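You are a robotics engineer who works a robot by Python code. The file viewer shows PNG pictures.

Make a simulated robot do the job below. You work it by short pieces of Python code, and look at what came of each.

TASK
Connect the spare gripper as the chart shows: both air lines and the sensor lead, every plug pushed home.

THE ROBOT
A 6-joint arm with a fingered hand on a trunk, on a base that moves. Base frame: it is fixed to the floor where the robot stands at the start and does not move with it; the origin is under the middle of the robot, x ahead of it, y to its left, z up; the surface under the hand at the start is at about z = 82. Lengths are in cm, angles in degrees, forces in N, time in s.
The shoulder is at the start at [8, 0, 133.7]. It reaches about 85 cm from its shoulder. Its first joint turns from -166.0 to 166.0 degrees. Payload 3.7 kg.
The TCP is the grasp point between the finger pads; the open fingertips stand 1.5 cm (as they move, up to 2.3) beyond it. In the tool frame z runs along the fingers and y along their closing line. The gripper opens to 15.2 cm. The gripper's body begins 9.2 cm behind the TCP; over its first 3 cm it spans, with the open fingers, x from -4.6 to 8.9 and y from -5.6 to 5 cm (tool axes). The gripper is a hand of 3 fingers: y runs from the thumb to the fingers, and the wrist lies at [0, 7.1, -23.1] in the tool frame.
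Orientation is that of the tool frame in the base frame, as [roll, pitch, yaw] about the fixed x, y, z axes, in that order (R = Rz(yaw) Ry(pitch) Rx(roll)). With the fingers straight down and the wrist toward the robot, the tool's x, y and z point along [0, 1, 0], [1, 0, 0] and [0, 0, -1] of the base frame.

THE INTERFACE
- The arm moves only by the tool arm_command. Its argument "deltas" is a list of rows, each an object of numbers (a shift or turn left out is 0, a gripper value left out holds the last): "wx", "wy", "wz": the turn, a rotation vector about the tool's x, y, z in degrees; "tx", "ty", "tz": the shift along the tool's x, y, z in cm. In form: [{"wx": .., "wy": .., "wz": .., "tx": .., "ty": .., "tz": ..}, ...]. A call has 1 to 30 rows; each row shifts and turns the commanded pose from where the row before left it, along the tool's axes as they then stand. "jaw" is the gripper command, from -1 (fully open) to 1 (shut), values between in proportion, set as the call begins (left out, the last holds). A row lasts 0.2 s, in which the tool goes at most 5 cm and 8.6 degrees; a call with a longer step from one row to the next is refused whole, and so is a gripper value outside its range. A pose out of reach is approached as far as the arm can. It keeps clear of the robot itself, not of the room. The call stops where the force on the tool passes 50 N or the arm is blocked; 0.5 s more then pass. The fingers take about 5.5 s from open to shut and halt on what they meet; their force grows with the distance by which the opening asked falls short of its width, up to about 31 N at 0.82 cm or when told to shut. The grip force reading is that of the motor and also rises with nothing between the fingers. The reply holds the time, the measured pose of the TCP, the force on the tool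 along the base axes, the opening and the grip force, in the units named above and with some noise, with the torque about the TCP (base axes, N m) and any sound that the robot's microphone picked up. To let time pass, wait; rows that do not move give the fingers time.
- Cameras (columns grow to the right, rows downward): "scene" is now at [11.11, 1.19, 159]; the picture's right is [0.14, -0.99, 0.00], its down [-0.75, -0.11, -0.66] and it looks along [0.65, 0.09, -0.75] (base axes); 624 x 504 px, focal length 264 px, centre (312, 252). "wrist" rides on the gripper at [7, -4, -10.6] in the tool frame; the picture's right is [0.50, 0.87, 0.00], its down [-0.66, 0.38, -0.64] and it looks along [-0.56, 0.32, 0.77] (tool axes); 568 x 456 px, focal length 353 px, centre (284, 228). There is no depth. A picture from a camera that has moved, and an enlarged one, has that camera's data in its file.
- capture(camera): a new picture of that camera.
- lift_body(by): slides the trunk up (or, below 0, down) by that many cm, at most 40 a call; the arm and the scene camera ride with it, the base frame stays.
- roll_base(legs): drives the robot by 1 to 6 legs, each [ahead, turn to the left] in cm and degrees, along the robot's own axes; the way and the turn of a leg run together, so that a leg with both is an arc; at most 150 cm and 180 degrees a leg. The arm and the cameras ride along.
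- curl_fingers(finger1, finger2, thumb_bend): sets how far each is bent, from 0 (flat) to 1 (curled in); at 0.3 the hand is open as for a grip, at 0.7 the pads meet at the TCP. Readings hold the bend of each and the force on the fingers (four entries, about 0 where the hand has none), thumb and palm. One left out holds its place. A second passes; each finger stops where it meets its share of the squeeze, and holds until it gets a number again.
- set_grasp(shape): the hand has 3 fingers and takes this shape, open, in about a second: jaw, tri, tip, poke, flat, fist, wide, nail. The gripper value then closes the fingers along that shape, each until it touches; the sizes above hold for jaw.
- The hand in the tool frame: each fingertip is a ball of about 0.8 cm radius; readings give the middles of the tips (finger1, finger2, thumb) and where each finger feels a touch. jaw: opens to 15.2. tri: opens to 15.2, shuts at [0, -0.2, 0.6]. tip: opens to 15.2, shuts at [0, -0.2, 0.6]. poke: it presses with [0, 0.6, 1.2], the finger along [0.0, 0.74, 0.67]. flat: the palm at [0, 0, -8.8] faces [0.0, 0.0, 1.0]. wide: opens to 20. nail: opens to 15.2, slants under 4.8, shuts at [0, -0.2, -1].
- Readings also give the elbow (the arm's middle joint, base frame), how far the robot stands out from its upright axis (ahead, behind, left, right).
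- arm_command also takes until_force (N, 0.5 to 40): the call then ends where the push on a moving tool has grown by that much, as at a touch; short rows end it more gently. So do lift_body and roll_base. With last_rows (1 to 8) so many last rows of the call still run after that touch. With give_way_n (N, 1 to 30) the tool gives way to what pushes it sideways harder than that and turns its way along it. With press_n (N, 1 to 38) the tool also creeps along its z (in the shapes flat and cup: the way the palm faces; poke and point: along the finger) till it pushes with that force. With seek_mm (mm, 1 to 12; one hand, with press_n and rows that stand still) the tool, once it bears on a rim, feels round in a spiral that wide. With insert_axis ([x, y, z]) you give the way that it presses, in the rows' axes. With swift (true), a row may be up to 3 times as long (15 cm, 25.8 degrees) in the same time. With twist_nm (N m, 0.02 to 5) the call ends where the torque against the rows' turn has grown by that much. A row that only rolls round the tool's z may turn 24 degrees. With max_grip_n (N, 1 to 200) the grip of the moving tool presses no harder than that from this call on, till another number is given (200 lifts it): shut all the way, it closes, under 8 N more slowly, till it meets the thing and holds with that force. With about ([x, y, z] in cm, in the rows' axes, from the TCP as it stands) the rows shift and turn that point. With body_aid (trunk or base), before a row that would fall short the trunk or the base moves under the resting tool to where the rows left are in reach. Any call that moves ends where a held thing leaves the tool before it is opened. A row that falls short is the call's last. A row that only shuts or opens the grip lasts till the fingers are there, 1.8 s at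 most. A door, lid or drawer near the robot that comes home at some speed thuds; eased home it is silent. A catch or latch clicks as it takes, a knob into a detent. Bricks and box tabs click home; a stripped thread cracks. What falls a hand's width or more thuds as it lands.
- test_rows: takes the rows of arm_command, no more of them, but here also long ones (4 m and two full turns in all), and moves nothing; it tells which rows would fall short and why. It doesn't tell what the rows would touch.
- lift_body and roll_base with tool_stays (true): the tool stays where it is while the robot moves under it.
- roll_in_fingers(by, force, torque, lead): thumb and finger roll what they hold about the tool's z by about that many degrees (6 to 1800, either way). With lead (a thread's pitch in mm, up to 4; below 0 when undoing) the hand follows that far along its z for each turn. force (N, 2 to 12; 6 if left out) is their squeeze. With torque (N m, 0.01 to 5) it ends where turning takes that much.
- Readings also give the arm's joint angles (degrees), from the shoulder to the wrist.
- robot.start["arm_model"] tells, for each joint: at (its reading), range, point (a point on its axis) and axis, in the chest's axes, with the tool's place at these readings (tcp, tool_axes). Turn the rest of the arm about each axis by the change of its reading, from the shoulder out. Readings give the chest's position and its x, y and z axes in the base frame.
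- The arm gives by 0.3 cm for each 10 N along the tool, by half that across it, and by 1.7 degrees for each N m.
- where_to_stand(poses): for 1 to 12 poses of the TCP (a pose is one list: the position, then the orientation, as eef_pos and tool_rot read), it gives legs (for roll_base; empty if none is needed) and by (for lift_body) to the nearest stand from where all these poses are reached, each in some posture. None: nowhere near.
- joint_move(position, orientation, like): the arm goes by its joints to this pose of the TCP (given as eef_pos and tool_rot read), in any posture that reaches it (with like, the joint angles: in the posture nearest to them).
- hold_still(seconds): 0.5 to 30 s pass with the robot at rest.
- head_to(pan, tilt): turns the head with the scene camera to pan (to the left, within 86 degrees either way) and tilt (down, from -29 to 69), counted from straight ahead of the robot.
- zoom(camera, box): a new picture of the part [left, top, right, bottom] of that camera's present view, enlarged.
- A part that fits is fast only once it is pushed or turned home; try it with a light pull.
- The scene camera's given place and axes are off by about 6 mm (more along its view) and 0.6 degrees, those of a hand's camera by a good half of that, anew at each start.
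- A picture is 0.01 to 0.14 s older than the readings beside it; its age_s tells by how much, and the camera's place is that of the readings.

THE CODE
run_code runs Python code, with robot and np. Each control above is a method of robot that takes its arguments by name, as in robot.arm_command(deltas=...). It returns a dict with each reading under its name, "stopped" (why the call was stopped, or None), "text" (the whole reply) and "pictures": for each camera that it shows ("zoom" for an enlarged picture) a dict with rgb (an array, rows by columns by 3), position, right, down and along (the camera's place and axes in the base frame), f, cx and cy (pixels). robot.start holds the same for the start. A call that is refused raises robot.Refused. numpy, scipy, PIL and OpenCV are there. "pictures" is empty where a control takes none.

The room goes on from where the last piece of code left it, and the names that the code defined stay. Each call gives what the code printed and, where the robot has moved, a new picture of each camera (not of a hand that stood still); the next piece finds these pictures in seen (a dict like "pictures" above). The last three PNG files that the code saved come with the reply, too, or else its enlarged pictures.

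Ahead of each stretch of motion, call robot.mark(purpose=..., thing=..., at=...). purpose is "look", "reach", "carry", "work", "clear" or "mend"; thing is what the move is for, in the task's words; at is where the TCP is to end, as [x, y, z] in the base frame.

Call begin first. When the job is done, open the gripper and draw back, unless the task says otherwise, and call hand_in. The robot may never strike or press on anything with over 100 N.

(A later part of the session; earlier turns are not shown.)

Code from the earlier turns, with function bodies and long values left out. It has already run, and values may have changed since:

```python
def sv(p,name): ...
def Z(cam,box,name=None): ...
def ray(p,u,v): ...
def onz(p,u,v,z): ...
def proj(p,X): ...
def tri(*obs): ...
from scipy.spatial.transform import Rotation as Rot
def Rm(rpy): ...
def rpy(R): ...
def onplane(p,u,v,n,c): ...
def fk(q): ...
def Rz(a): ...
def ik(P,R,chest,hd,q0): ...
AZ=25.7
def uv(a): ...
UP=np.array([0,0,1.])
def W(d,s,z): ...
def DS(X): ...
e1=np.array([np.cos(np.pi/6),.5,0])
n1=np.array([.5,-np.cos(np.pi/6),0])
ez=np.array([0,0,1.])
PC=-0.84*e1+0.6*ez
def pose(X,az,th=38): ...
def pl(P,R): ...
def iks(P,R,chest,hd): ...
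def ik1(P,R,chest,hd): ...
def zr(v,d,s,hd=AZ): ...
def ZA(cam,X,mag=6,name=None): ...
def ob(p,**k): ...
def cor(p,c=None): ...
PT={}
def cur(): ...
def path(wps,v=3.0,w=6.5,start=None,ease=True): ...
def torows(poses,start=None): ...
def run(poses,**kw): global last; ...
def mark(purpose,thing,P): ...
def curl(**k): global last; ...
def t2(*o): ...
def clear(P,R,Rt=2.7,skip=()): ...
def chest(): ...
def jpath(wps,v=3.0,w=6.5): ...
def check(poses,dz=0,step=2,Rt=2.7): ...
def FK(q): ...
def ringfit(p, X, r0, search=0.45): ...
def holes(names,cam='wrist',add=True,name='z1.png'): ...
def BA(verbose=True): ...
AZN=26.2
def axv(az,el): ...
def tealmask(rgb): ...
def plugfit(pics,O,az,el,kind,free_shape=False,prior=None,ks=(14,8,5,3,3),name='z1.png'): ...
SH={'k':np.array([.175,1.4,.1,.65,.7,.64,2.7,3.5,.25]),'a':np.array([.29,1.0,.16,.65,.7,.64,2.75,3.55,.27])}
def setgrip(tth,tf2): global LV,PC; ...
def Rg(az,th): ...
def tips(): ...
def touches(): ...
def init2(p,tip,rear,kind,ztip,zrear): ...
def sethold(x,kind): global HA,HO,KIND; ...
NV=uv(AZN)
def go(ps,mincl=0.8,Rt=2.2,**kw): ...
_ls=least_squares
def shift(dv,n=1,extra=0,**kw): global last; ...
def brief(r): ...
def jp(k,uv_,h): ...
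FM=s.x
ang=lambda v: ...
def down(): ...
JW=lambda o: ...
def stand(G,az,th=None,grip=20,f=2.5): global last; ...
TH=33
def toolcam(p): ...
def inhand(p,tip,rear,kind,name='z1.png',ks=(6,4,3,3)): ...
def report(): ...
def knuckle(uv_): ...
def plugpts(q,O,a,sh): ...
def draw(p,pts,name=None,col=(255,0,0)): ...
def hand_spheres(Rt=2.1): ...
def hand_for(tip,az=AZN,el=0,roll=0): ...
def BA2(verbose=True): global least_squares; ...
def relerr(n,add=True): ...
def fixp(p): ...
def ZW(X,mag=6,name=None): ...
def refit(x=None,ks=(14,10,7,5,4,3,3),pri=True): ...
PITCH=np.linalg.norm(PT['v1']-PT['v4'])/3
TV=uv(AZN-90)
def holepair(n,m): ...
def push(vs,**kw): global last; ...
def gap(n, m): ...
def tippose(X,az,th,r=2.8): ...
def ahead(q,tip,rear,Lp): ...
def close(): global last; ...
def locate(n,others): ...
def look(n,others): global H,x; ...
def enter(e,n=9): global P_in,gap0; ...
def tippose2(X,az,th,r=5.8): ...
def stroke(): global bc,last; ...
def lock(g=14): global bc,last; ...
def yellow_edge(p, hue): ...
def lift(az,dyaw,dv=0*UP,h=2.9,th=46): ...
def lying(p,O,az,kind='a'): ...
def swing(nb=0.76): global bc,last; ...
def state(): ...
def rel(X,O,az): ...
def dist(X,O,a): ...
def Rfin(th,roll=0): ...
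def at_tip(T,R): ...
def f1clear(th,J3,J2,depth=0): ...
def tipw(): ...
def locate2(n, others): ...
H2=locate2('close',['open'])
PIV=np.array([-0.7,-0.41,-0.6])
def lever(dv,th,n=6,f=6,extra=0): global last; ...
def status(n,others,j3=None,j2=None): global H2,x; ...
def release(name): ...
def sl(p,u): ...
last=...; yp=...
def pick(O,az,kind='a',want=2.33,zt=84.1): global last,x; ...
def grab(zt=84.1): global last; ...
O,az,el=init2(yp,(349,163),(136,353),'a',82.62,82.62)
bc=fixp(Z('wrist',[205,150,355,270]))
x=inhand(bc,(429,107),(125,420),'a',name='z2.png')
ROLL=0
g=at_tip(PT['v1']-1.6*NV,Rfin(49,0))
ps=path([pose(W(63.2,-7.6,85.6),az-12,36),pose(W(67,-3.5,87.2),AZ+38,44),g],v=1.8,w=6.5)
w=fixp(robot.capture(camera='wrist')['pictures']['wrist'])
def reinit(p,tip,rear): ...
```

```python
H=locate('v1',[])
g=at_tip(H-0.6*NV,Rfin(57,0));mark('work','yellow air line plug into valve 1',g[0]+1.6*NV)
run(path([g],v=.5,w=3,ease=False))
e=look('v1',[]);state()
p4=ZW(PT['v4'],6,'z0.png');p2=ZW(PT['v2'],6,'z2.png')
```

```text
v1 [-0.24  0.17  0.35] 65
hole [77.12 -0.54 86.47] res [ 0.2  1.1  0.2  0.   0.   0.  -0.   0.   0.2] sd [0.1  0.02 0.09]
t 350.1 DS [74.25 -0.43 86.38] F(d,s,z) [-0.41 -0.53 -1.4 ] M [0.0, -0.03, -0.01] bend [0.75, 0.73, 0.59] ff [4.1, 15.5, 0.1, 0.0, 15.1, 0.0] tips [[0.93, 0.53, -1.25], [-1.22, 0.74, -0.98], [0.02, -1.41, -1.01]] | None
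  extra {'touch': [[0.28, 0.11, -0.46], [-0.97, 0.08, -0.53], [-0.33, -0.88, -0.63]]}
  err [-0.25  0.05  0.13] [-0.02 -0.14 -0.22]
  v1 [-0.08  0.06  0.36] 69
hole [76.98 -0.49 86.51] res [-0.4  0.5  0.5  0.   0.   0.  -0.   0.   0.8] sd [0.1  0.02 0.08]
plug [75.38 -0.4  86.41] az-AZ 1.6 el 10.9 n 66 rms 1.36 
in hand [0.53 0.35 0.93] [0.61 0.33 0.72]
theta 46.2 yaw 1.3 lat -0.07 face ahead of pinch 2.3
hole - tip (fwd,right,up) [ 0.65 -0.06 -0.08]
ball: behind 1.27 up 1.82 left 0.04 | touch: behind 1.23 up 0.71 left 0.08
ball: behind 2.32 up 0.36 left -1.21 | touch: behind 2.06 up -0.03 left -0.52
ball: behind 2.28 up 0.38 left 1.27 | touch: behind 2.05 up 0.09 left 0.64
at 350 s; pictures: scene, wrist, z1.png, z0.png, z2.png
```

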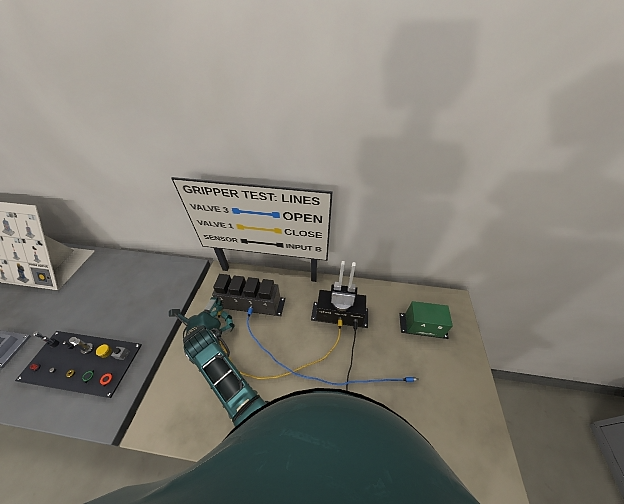

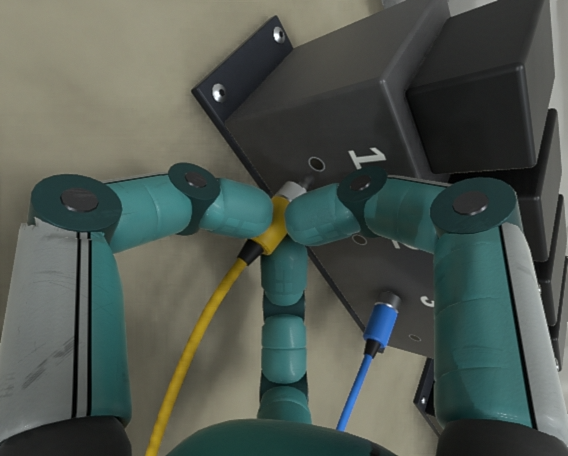

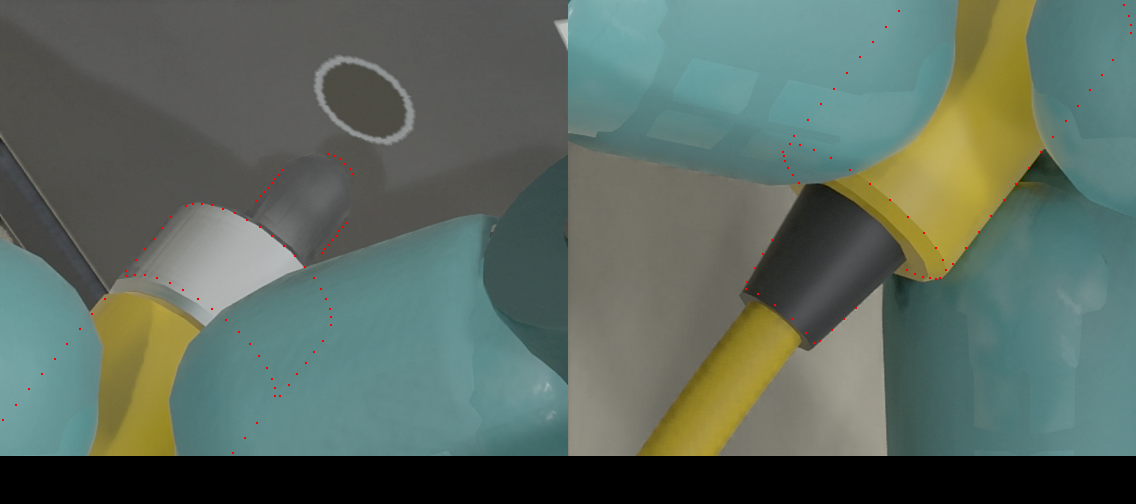

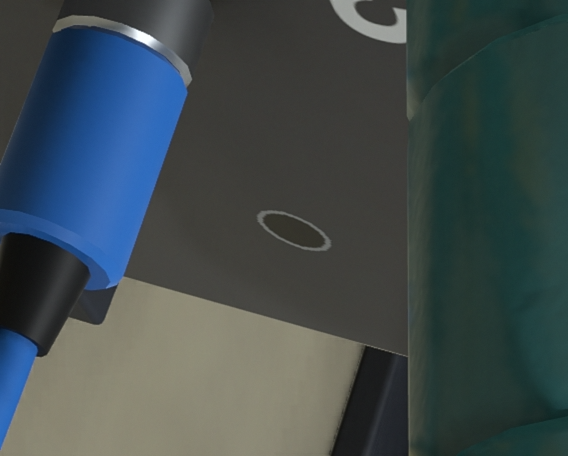

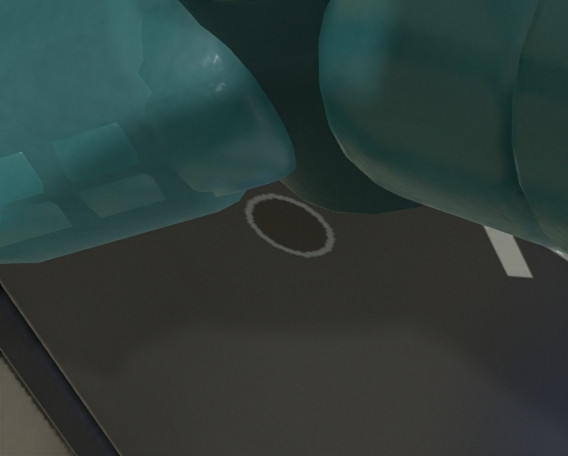

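```python
HO_prev=np.array([0.56,0.3,0.86])
e=look('v1',['v2']);state()
e=e+np.array([(cur()[1]@(HO-HO_prev))@v for v in (NV,TV,UP)])*0.6;print(e)
if np.hypot(e[1],e[2])<.3:
    n_=int(round((e[0]+0.42)/0.15))
    push([0.15*NV+e[1]*TV+e[2]*UP]+[0.15*NV]*(n_-1),until_force=4)
    pf=ZW(H-.5*NV,6,'z0.png');print('tip depth by pose',(tipw()-H)@NV)
```

```text
v1 [-0.08  0.06  0.36] 66
  v2 [-0.04  0.07  0.36] 37
hole [76.83 -0.6  86.65] res [-1.4  0.6  1.3  0.9  0.4 -2.  -0.3  0.5 -0.3  0.4 -0.6] sd [0.05 0.01 0.04]
plug [75.32 -0.45 86.44] az-AZ 1.3 el 9.7 n 75 rms 1.28 
in hand [0.56 0.31 0.86] [0.59 0.32 0.74]
theta 47.4 yaw 1.0 lat -0.01 face ahead of pinch 2.26
hole - tip (fwd,right,up) [ 0.55 -0.12  0.04]
ball: behind 1.26 up 1.75 left -0.01 | touch: behind 1.20 up 0.65 left 0.03
ball: behind 2.27 up 0.28 left -1.26 | touch: behind 2.01 up -0.11 left -0.57
ball: behind 2.25 up 0.30 left 1.22 | touch: behind 2.01 up 0.01 left 0.58
[ 0.55 -0.12  0.04]
t 351.8 DS [75.11 -0.43 86.22] F(d,s,z) [-2.44  1.6  -0.8 ] M [-0.01, 0.02, 0.0] bend [0.74, 0.73, 0.59] ff [5.4, 15.9, 0.0, 0.0, 15.9, 0.0] tips [[1.0, 0.58, -1.14], [-1.22, 0.67, -1.09], [0.0, -1.44, -1.1]] | None
  extra {'touch': [[0.41, 0.22, -0.43], [-1.01, -0.01, -0.52], [-0.35, -0.75, -0.55]]}
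  moved [ 0.85  0.   -0.16]
tip depth by pose 0.3029259418077334
at 352 s; pictures: scene, wrist, z1.png, z0.png
```

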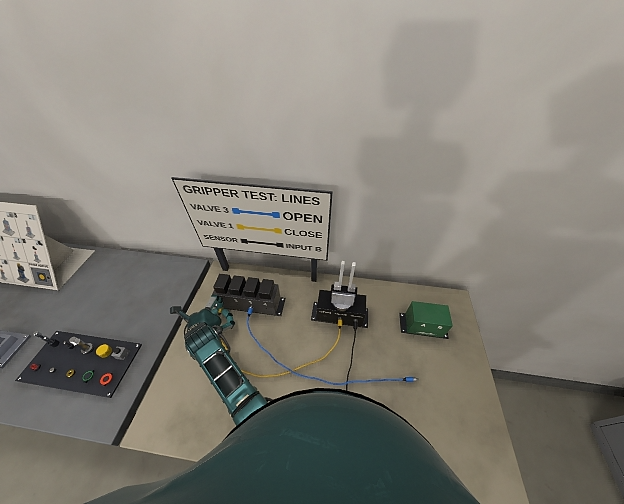

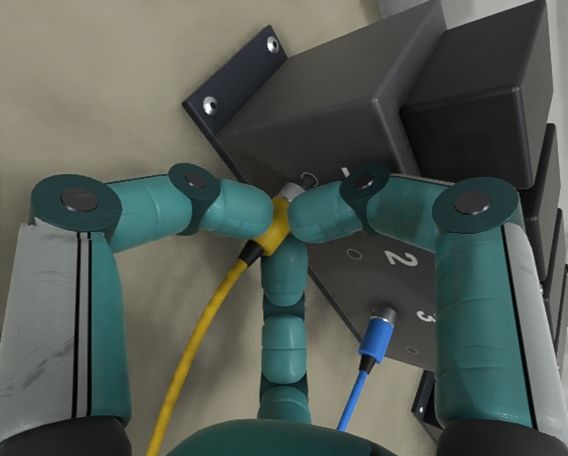

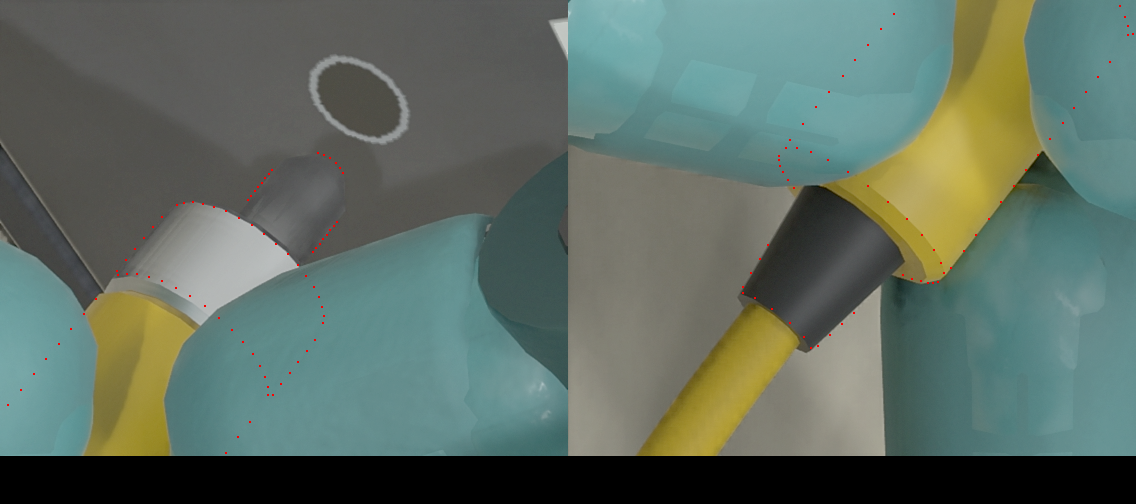

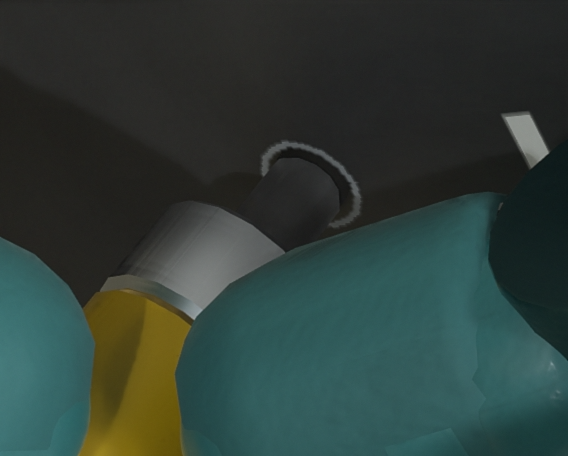

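```python
lever(0.6*UP+0.1*TV,62,n=8,f=7)
pf=ZW(H-.5*NV,6,'z0.png');print(tips())
```

```text
t 353.9 DS [75.53 -0.36 86.7 ] F(d,s,z) [-6.08  0.4  -2.6 ] M [0.0, 0.04, 0.01] bend [0.75, 0.73, 0.59] ff [4.3, 21.8, 0.0, 0.0, 21.5, 0.0] tips [[0.74, 0.39, -1.18], [-1.22, 0.67, -1.09], [0.0, -1.44, -1.1]] | None
  extra {'touch': [[0.29, 0.14, -0.45], [-0.99, 0.18, -0.64], [-0.28, -1.02, -0.6]]}
  pivot moved [0.45 0.08 0.4 ]
[[74.89 -0.4  88.  ]
 [74.23  0.84 86.59]
 [74.21 -1.6  86.58]]
at 354 s; pictures: scene, wrist, z0.png
```

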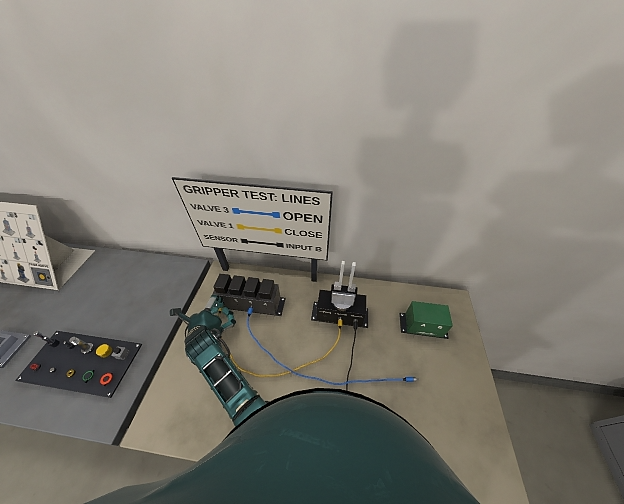

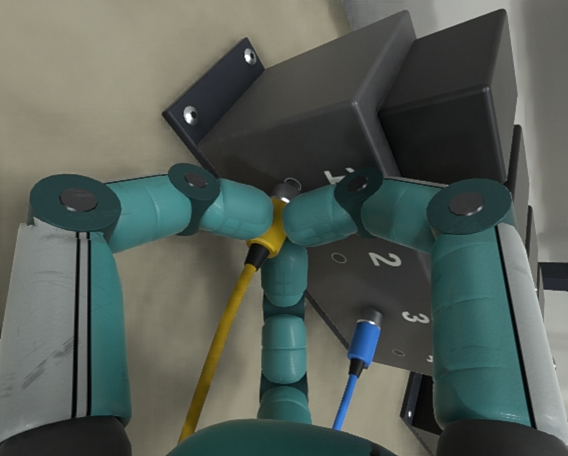

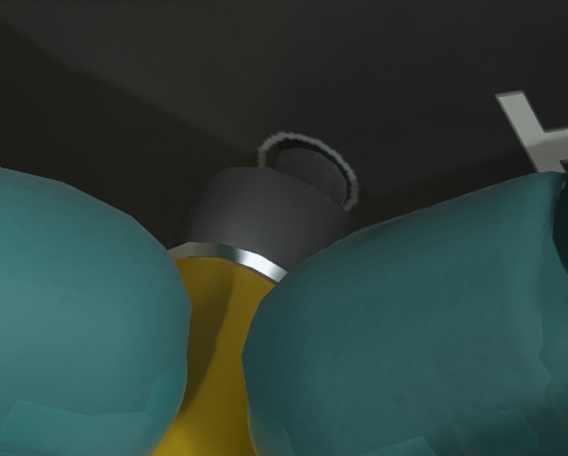

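```python
push([0.15*NV+0.03*UP]*2+[0.15*NV]*7,until_force=14)
pf=ZW(H-.5*NV,6,'z0.png');print(tips())
```

```text
t 355.9 DS [75.99 -0.31 86.85] F(d,s,z) [-19.25  -1.05  -3.4 ] M [0.04, -0.09, 0.01] bend [0.76, 0.73, 0.58] ff [13.5, 20.0, 0.0, 0.1, 21.5, 0.0] tips [[0.76, 0.55, -1.29], [-1.19, 0.66, -1.19], [-0.03, -1.39, -1.2]] | None
  extra {'touch': [[0.27, 0.16, -0.57], [-0.93, 0.09, -0.68], [-0.18, -0.92, -0.79]]}
  moved [0.46 0.06 0.15]
[[75.3  -0.22 88.28]
 [74.62  0.88 86.81]
 [74.58 -1.48 86.77]]
at 356 s; pictures: scene, wrist, z0.png
```

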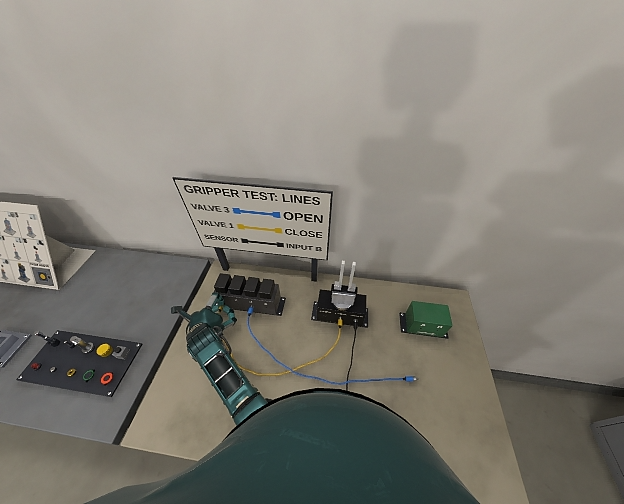

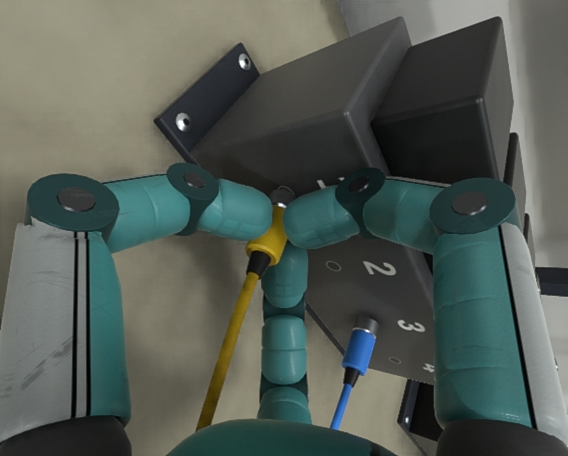

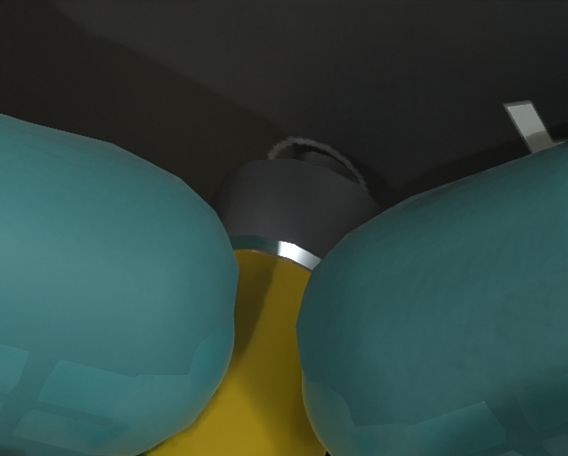

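```python
SH['s']=SH['a'].copy();SH['s'][1]=0.3
def status(n,others,ahead=2.3,th=None):
    global H2,x
    H2=locate2(n,others);P,R=cur();ft=np.array(last['fingertips']);X=P+R@((ft[1]+ft[2])/2);X=X-0.25*(R@np.cross(R.T@NV,n1))
    a=(H2-X)/np.linalg.norm(H2-X);x=np.r_[X+ahead*a,np.degrees(np.arctan2(a[1],a[0])),np.degrees(np.arcsin(a[2]))]
    print('hole',DS(H2),'pinch axis',DS(X))
    pf=ZW(x[:3]+.2*a,6);pr=ZW(x[:3]-2.8*a,6);c=(ft[1]+ft[2])@n1/2
    def pri(O,a):
        v=H2-O;v=v-a*(v@a);return np.r_[((R.T@(O-2.0*a-P))@n1-c)/.03,v/.05]
    SH['s']=SH[KIND].copy();SH['s'][1]=0.3
    x=plugfit([pf,pr],x[:3],x[3],x[4],'s',ks=(25,18,12,8,5,3,3),prior=pri);sethold(x,KIND);report()
    print('gap face to socket',round((H2-x[:3])@NV,2));state()
H=W(77.0,-0.5,86.5)
status('v1',['v2','v4'],ahead=2.05)
P,R=cur();J=jp('f',(360,187),FM[6]);print('J3 clear',(H2-P-R@(J[0]*e1+J[1]*ez))@NV-.97)
```

```text
hole [76.67 -0.7  86.67] pinch axis [74.6  -0.3  86.54]
plug [76.54 -0.71 86.67] az-AZ 7.9 el 0.2 n 40 rms 1.19 
in hand [ 0.29 -0.29  0.57] [0.47 0.13 0.87]
theta 61.4 yaw 7.2 lat 0.17 face ahead of pinch 1.98
gap face to socket 0.13
ball: behind 1.29 up 1.60 left -0.50 | touch: behind 0.95 up 0.72 left -0.40
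ball: behind 2.12 up 0.13 left -1.57 | touch: behind 1.62 up -0.17 left -0.94
ball: behind 1.84 up 0.12 left 0.79 | touch: behind 1.49 up 0.01 left 0.31
J3 clear -0.24388427499360466
at 356 s; pictures: z1.png
```

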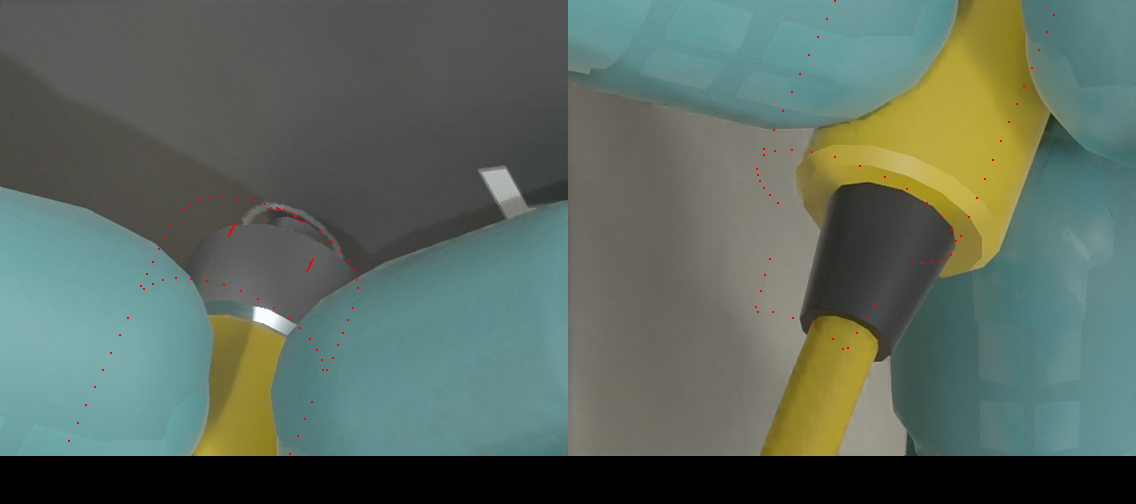

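```python
pa=fixp(Z('wrist',[240,160,334.67,236],'z0.png'));pb=fixp(Z('wrist',[215,225,309.67,301],'z1.png'));pc_=fixp(Z('wrist',[305,245,440,385],'z2.png'))
```

```text
at 356 s; pictures: z0.png, z1.png, z2.png
```

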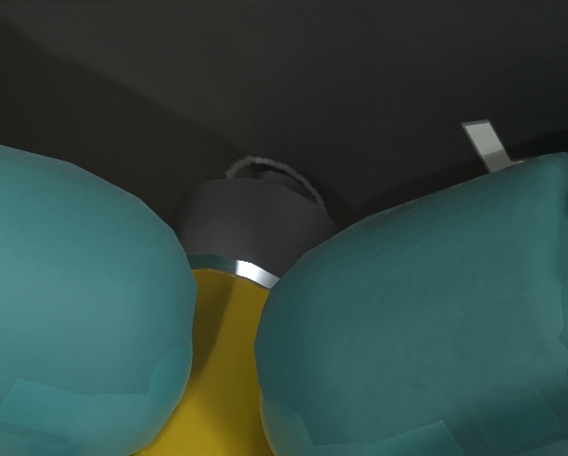

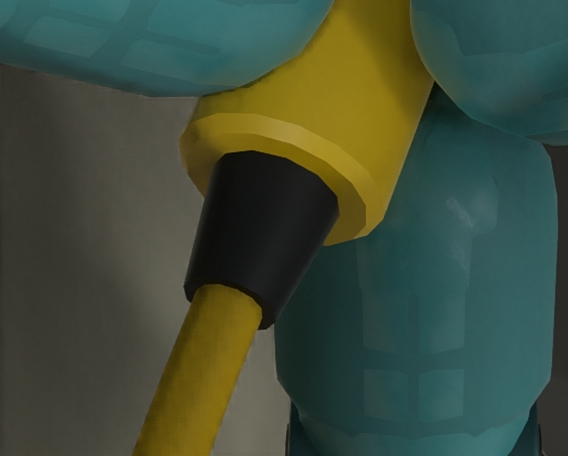

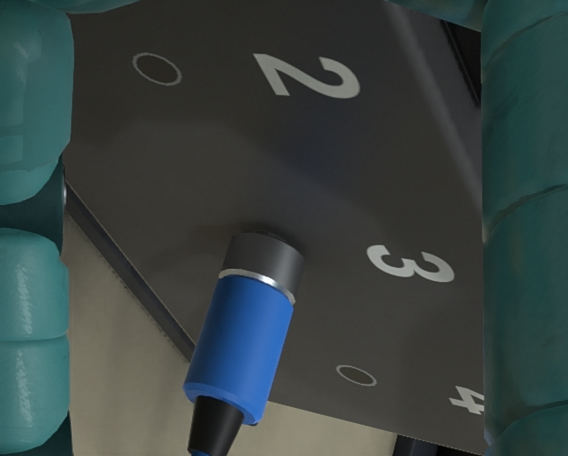

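```python
def f(y):
    Rr=Rot.from_rotvec(np.radians(y[3:])).as_matrix()
    return np.r_[(proj(cor(pa),y[:3])-[276,199])/3,proj(cor(pc_),y[:3]+Rr@TV*PITCH)-[157.5,69],proj(cor(pc_),y[:3]+Rr@TV*3*PITCH)-[356.5,375.5],y[3:]/.4,(y[:3]-PT['v1'])/.25]
s_=_ls(f,np.r_[PT['v1'],0,0,0]);H=s_.x[:3];print(DS(H),s_.fun.round(1))
P,R=cur();ft=np.array(last['fingertips']);c=(ft[1]+ft[2])@n1/2
def f2_(y):
    a=axv(y[0],y[1]);O=H-y[2]*a+y[3]*TV+y[4]*UP
    return np.r_[(proj(cor(pb),O-3.55*a)-[229,304])/2,(proj(cor(pb),O-2.68*a)-[281,183])/3,((R.T@(O-1.8*a-P))@n1-c)/.05,y[3:]/.04]
s2=_ls(f2_,[AZN,0,.3,0,0]);print('az',s2.x[0]-AZN,'el',s2.x[1],'gap',s2.x[2],s2.fun.round(1))
a=axv(*s2.x[:2]);x=plugfit([pa,pb],H-s2.x[2]*a,s2.x[0],s2.x[1],'s',ks=(8,5,3,3),prior=lambda O,a:np.r_[((R.T@(O-1.8*a-P))@n1-c)/.04,((H-O)-a*((H-O)@a))/.04]);sethold(x,'a');report();state();print('gap',(H-x[:3])@NV)
J=jp('f',(360,187),FM[6]);print('J3 clear',(H-P-R@(J[0]*e1+J[1]*ez))@NV-.97)
```

```text
[76.91 -0.5  86.56] [-0.3 -0.3  0.1  0.7  0.1 -0.6 -0.  -0.  -1.9 -0.5  0.2  0.5]
az 3.8230877184888215 el -6.113410883074971 gap 0.32094875570969894 [ 0.2  0.7 -0.4 -1.2  0.3  0.5  0.1]
plug [76.55 -0.5  86.72] az-AZ 3.6 el -5.8 n 48 rms 1.03 
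in hand [ 0.22 -0.09  0.56] [0.36 0.14 0.92]
theta 67.5 yaw 3.1 lat 0.09 face ahead of pinch 1.95
ball: behind 1.42 up 1.43 left -0.28 | touch: behind 0.99 up 0.58 left -0.19
ball: behind 2.01 up -0.12 left -1.36 | touch: behind 1.53 up -0.37 left -0.73
ball: behind 1.90 up -0.13 left 1.00 | touch: behind 1.51 up -0.19 left 0.52
gap 0.35857055534127974
J3 clear -0.012556928109554
at 356 s; pictures: z1.png
```

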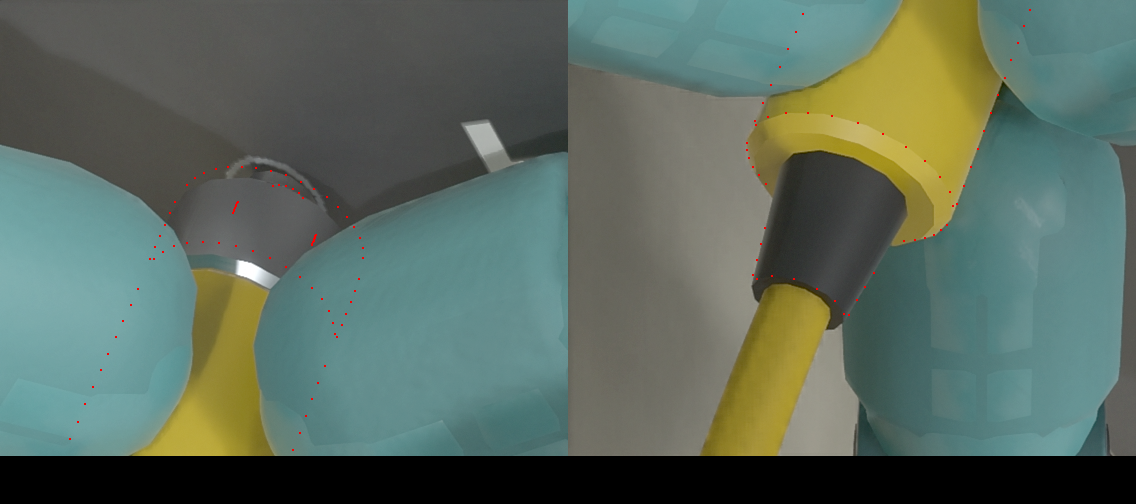

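```python
def lever(dv,th,n=6,f=6,extra=0,**kw):
    global last
    P,R=cur();X=P+R@PIV;R1=Rfin(th,ROLL);rv=Rot.from_matrix(R1@R.T).as_rotvec();ps=[]
    for i in range(1,n+1):
        Ri=Rot.from_rotvec(rv*i/n).as_matrix()@R;ps.append((X+dv*i/n-Ri@PIV,Ri))
    Rm_=ps[n//2][1]
    last=robot.arm_command(deltas=torows(ps)+[{}]*extra,press_n=f,insert_axis=[float(a) for a in Rm_.T@NV],**kw);brief(last)
    P2,R2=cur();print('  pivot moved',DS(P2+R2@PIV-X))
lever(-0.42*UP-0.17*TV,69,n=7,f=13,max_grip_n=27)
pf=ZW(H-.5*NV,6,'z0.png');print(tips())
```

```text
t 357.8 DS [76.48 -0.43 86.7 ] F(d,s,z) [-9.45  1.89 -1.  ] M [0.0, 0.06, 0.02] bend [0.77, 0.73, 0.58] ff [18.6, 22.1, 0.1, 0.0, 23.1, 0.0] tips [[0.63, 0.38, -1.59], [-1.32, 0.68, -1.14], [0.05, -1.35, -1.16]] | None
  extra {'touch': [[0.17, -0.01, -0.86], [-0.9, 0.12, -0.64], [-0.28, -0.88, -0.69]], 'heard': 'snap'}
  pivot moved [ 0.56 -0.14 -0.26]
[[75.26 -0.41 87.95]
 [75.14  0.82 86.35]
 [75.17 -1.62 86.53]]
at 358 s; pictures: scene, wrist, z0.png
```

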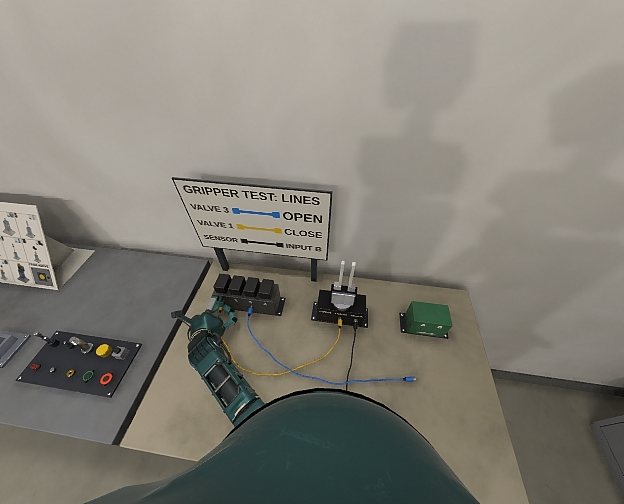

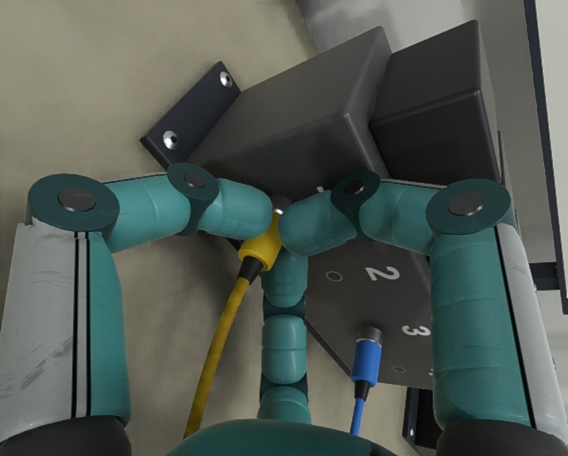

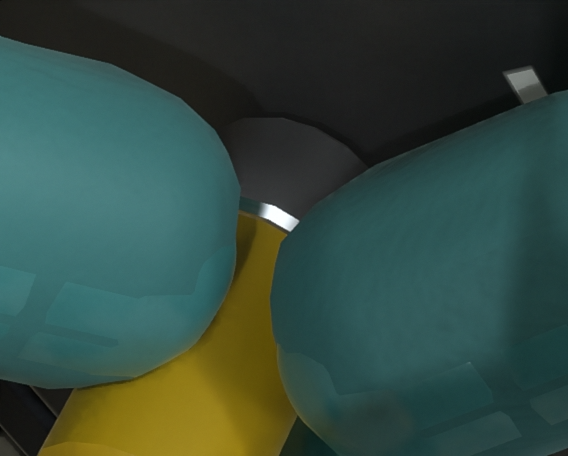

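```python
push([-0.36*NV]*3+[0*NV]*2)
pf=ZW(H-.5*NV,6,'z0.png');print(tips())
```

```text
t 358.9 DS [76.35 -0.44 86.77] F(d,s,z) [ 4.93  0.67 -0.99] M [-0.02, 0.0, -0.01] bend [0.77, 0.73, 0.59] ff [15.3, 21.2, 0.0, 0.0, 22.1, 0.0] tips [[0.65, 0.37, -1.43], [-1.24, 0.7, -0.87], [0.04, -1.37, -0.98]] | None
  extra {'touch': [[0.08, 0.06, -0.84], [-0.84, 0.12, -0.53], [-0.34, -0.91, -0.64]]}
  moved [-0.13 -0.01  0.07]
[[75.28 -0.43 87.97]
 [75.29  0.78 86.39]
 [75.21 -1.65 86.51]]
at 359 s; pictures: scene, wrist, z0.png
```

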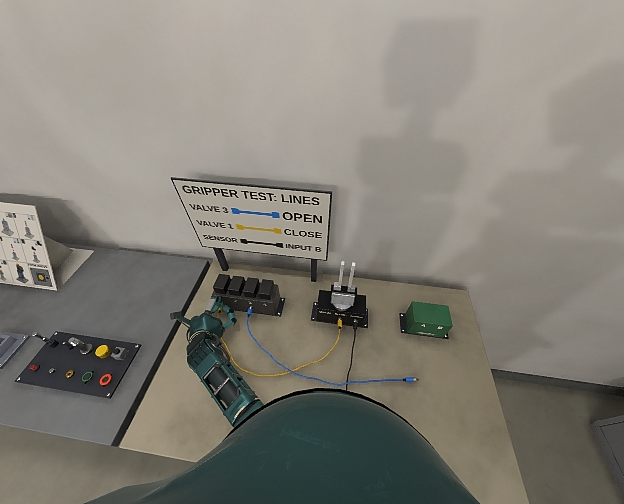

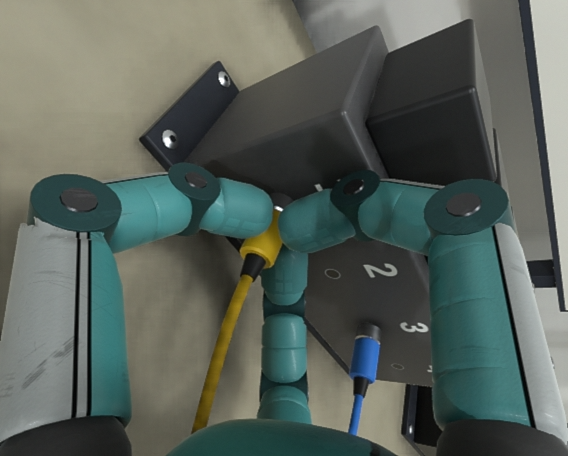

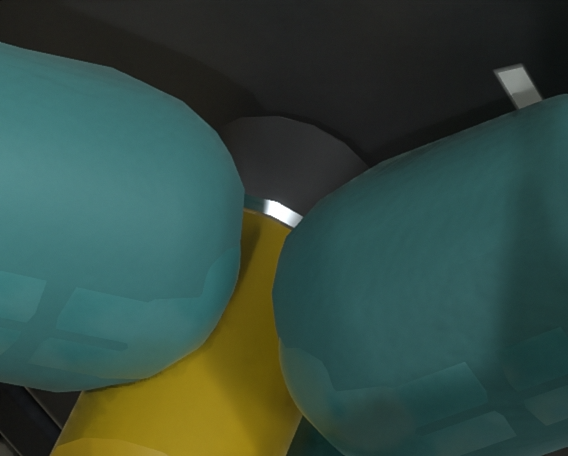

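```python
release('yellow air line plug')
sp=Z('scene',[375,352,440,404],'z0.png');Z('scene',[190,270,460,420],'z1.png');
```

```text
t 362.4 DS [74.02 -0.41 90.37] F(d,s,z) [ 0.04 -0.09 -0.1 ] M [0.01, 0.01, 0.01] bend [0.7, 0.69, 0.55] ff [0.0, 0.0, 0.1, 0.0, 0.1, 0.0] tips [[1.83, 1.0, -1.04], [-1.87, 1.08, -1.0], [-0.01, -2.08, -0.99]] | None
  moved [-2.33  0.03  3.6 ]
at 362 s; pictures: scene, wrist, z0.png, z1.png
```

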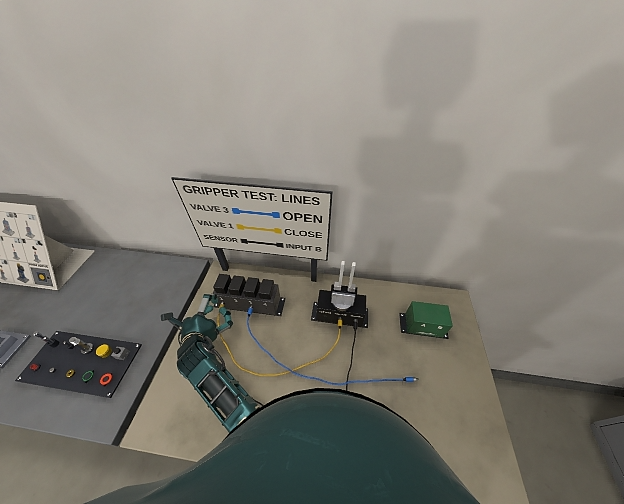

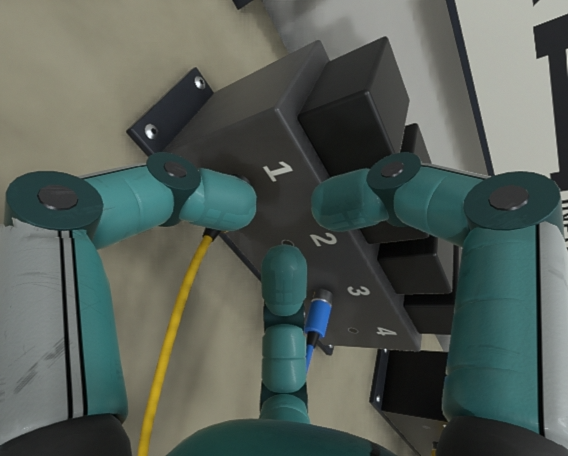

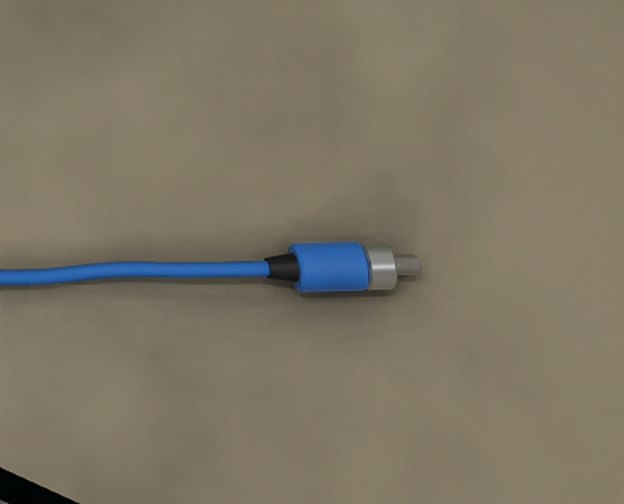

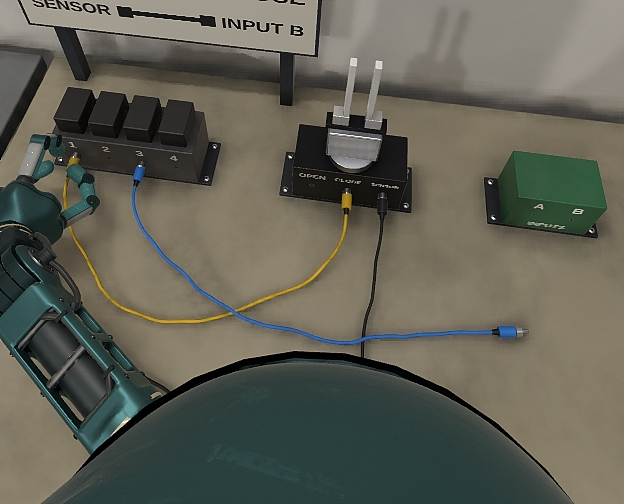

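```python
O,az,el=init2(sp,(421,265),(267,268),'a',82.62,82.62);print(DS(O),az-AZ)
G=O-2.33*uv(az)
wps=[pose(W(69,12,92),AZ-5,58),pose(W(67.5,32,92.5),AZ-25,46),pose(W(64.5,50,89.5),AZ-62,37),pose(G+UP*1.9,az,TH)]
ps=path(wps,v=3.2,w=7);check(ps,Rt=2.1,step=3);print(len(ps))
mark('reach','blue air line plug',pose(G+UP*.4,az,TH)[0])
if go(ps,Rt=2.1):
    yp=fixp(Z('wrist',[175,110,385,278],'z0.png'));sb=Z('scene',[200,350,300,431],'z1.png')
```

```text
len 4.545446133758178
[62.61 60.13 82.62] -81.3165103065654
0 [72.2  1.  90.3] [-55.   7.  90. -14. -43.  99.] 0.0 ((3.2, 'f1J3', 'sol'), (6.2, 'f2J2'))
3 [69.4  9.7 91.8] [-48.  -4. 111.  -3. -59.  93.] 0.0 ((5.7, 'f1J3', 'sol'), (8.0, 'thJ3'))
6 [68.4 18.9 92.3] [-34. -12. 123.   7. -67.  88.] 0.0 ((7.3, 'f1J3', 'sol'), (8.5, 'f2J3'))
9 [67.8 28.2 92.5] [-16. -15. 130.  15. -75.  83.] 0.0 ((7.0, 'f1J3', 'gbody'), (8.9, 'f2J3'))
12 [66.8 37.4 92.2] [  3. -15. 131.  19. -82.  81.] 0.0 ((6.7, 'f1J3', 'gbody'), (8.7, 'thJ3'))
15 [65.3 46.3 90.5] [ 18. -13. 127.  19. -83.  86.] 0.0 ((5.3, 'cam', 'gbody'), (7.1, 'f2J3'))
18 [63.3 54.5 87.1] [ 32.  -8. 117.  18. -79.  92.] 0.0 ((9.1, 'thJ2', 'gblock'), (3.9, 'thJ3'))
21 [62.3 57.8 84.5] [ 37.  -6. 110.  18. -74.  94.] 0.0 ((7.2, 'cam', 'ibox'), (1.3, 'thJ3'))
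every row is in reach
22
t 367.2 DS [62.51 59.22 83.94] F(d,s,z) [ 0.67 -0.23  0.2 ] M [-0.01, -0.03, 0.0] bend [0.7, 0.69, 0.55] ff [0.1, 0.1, 0.1, 0.1, 0.0, 0.1] tips [[1.83, 1.0, -1.04], [-1.87, 1.08, -1.0], [-0.01, -2.08, -0.99]] | None
  err [ 0.07  0.16 -0.16] [0.33 0.13 0.11]
at 367 s; pictures: scene, wrist, z0.png, z1.png
```

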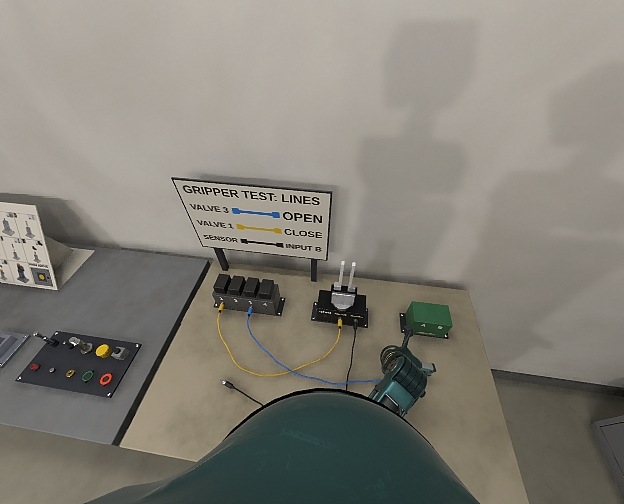

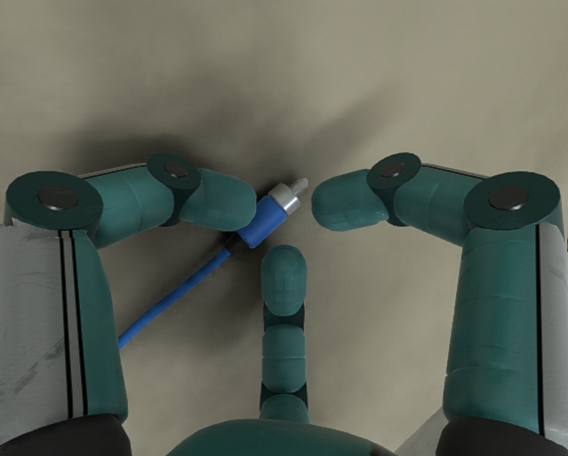

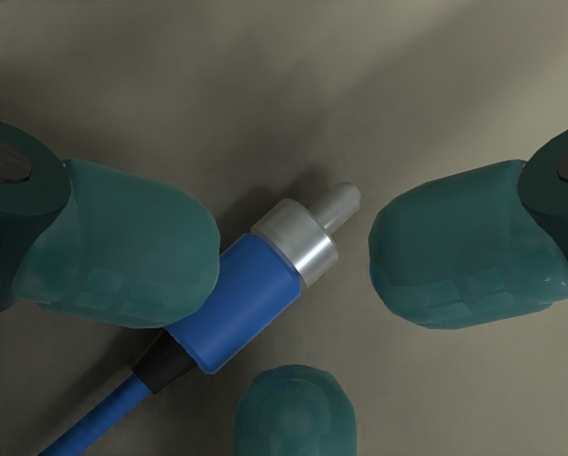

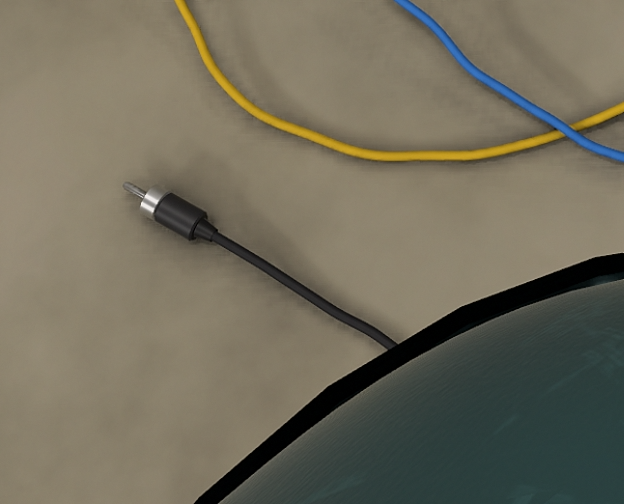

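```python
O,az,el=init2(yp,(355,188),(143,381),'a',82.62,82.62);print(DS(O),az-AZ)
print(pick(O,az,want=2.36))
```

```text
len 4.492478249804365
[62.31 60.19 82.62] -80.68719135912731
t 368.2 DS [62.2  58.92 82.83] F(d,s,z) [-0.65  1.13  0.5 ] M [-0.02, 0.04, -0.02] bend [0.7, 0.69, 0.55] ff [0.0, 0.4, 0.0, 0.0, 0.1, 0.0] tips [[1.83, 1.0, -1.04], [-1.74, 1.04, -1.02], [-0.01, -2.08, -0.99]] | None
  extra {'touch': [None, [-4.27, 1.89, -0.82], None]}
plug [62.41 59.96 82.88] az-AZ -80.2 el 1.7 n 93 rms 1.22 
face ahead 2.3 plug left of pinch 0.02 yaw rel. hand 0.5
t 369.0 DS [62.16 58.91 82.8 ] F(d,s,z) [-0.31 -0.18  1.48] M [0.01, 0.14, -0.01] bend [0.7, 0.7, 0.55] ff [0.0, 2.4, 0.0, 0.0, 0.6, 0.0] tips [[1.83, 1.0, -1.04], [-1.74, 1.04, -1.02], [-0.01, -2.08, -0.99]] | None
  extra {'touch': [None, [-4.09, 1.94, -0.93], [-0.38, -4.44, -0.76]]}
plug [62.42 59.96 82.94] az-AZ -80.4 el 1.9 n 95 rms 1.07 
face ahead 2.32 plug left of pinch 0.07 yaw rel. hand 0.4
t 370.9 DS [62.2  58.82 82.68] F(d,s,z) [-0.19  0.17  2.74] M [-0.02, 0.12, 0.0] bend [0.76, 0.73, 0.58] ff [1.2, 8.4, 0.1, 0.0, 5.6, 0.1] tips [[0.86, 0.46, -1.35], [-1.18, 0.71, -1.15], [0.02, -1.43, -1.11]] | None
  extra {'touch': [[0.17, 0.1, -0.71], [-0.97, 0.01, -0.51], [-0.44, -1.03, -0.64]]}
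1.42 7.6 [[62.25 58.89 84.34]
 [60.83 57.84 83.28]
 [63.25 57.45 83.22]] [array([62.17, 58.6 , 83.38]), array([61.56, 57.94, 82.65]), array([62.69, 57.63, 82.72])]
t 371.8 DS [62.19 58.9  83.47] F(d,s,z) [-0.18 -0.09 -0.5 ] M [0.0, -0.01, 0.04] bend [0.73, 0.72, 0.59] ff [0.0, 1.3, 0.0, 0.0, 1.5, 0.0] tips [[1.08, 0.57, -1.07], [-1.33, 0.85, -0.91], [0.02, -1.52, -0.94]] | None
  extra {'touch': [None, [-1.11, 0.09, -0.69], [-0.43, -1.01, -0.53]]}
t 372.9 DS [62.21 58.92 83.36] F(d,s,z) [-0.11 -0.28 -0.13] M [0.02, -0.02, -0.01] bend [0.78, 0.72, 0.59] ff [8.6, 14.9, 0.0, 0.1, 13.9, 0.0] tips [[0.53, 0.34, -1.75], [-1.22, 0.74, -1.06], [0.03, -1.33, -0.91]] | None
  extra {'touch': [[-0.2, -0.11, -1.08], [-0.98, 0.14, -0.41], [-0.32, -0.93, -0.56]]}
[[62.12 58.49 85.17]
 [60.79 57.98 83.87]
 [63.2  57.71 83.77]]
True
at 373 s; pictures: scene, wrist, z1.png, z0.png
```

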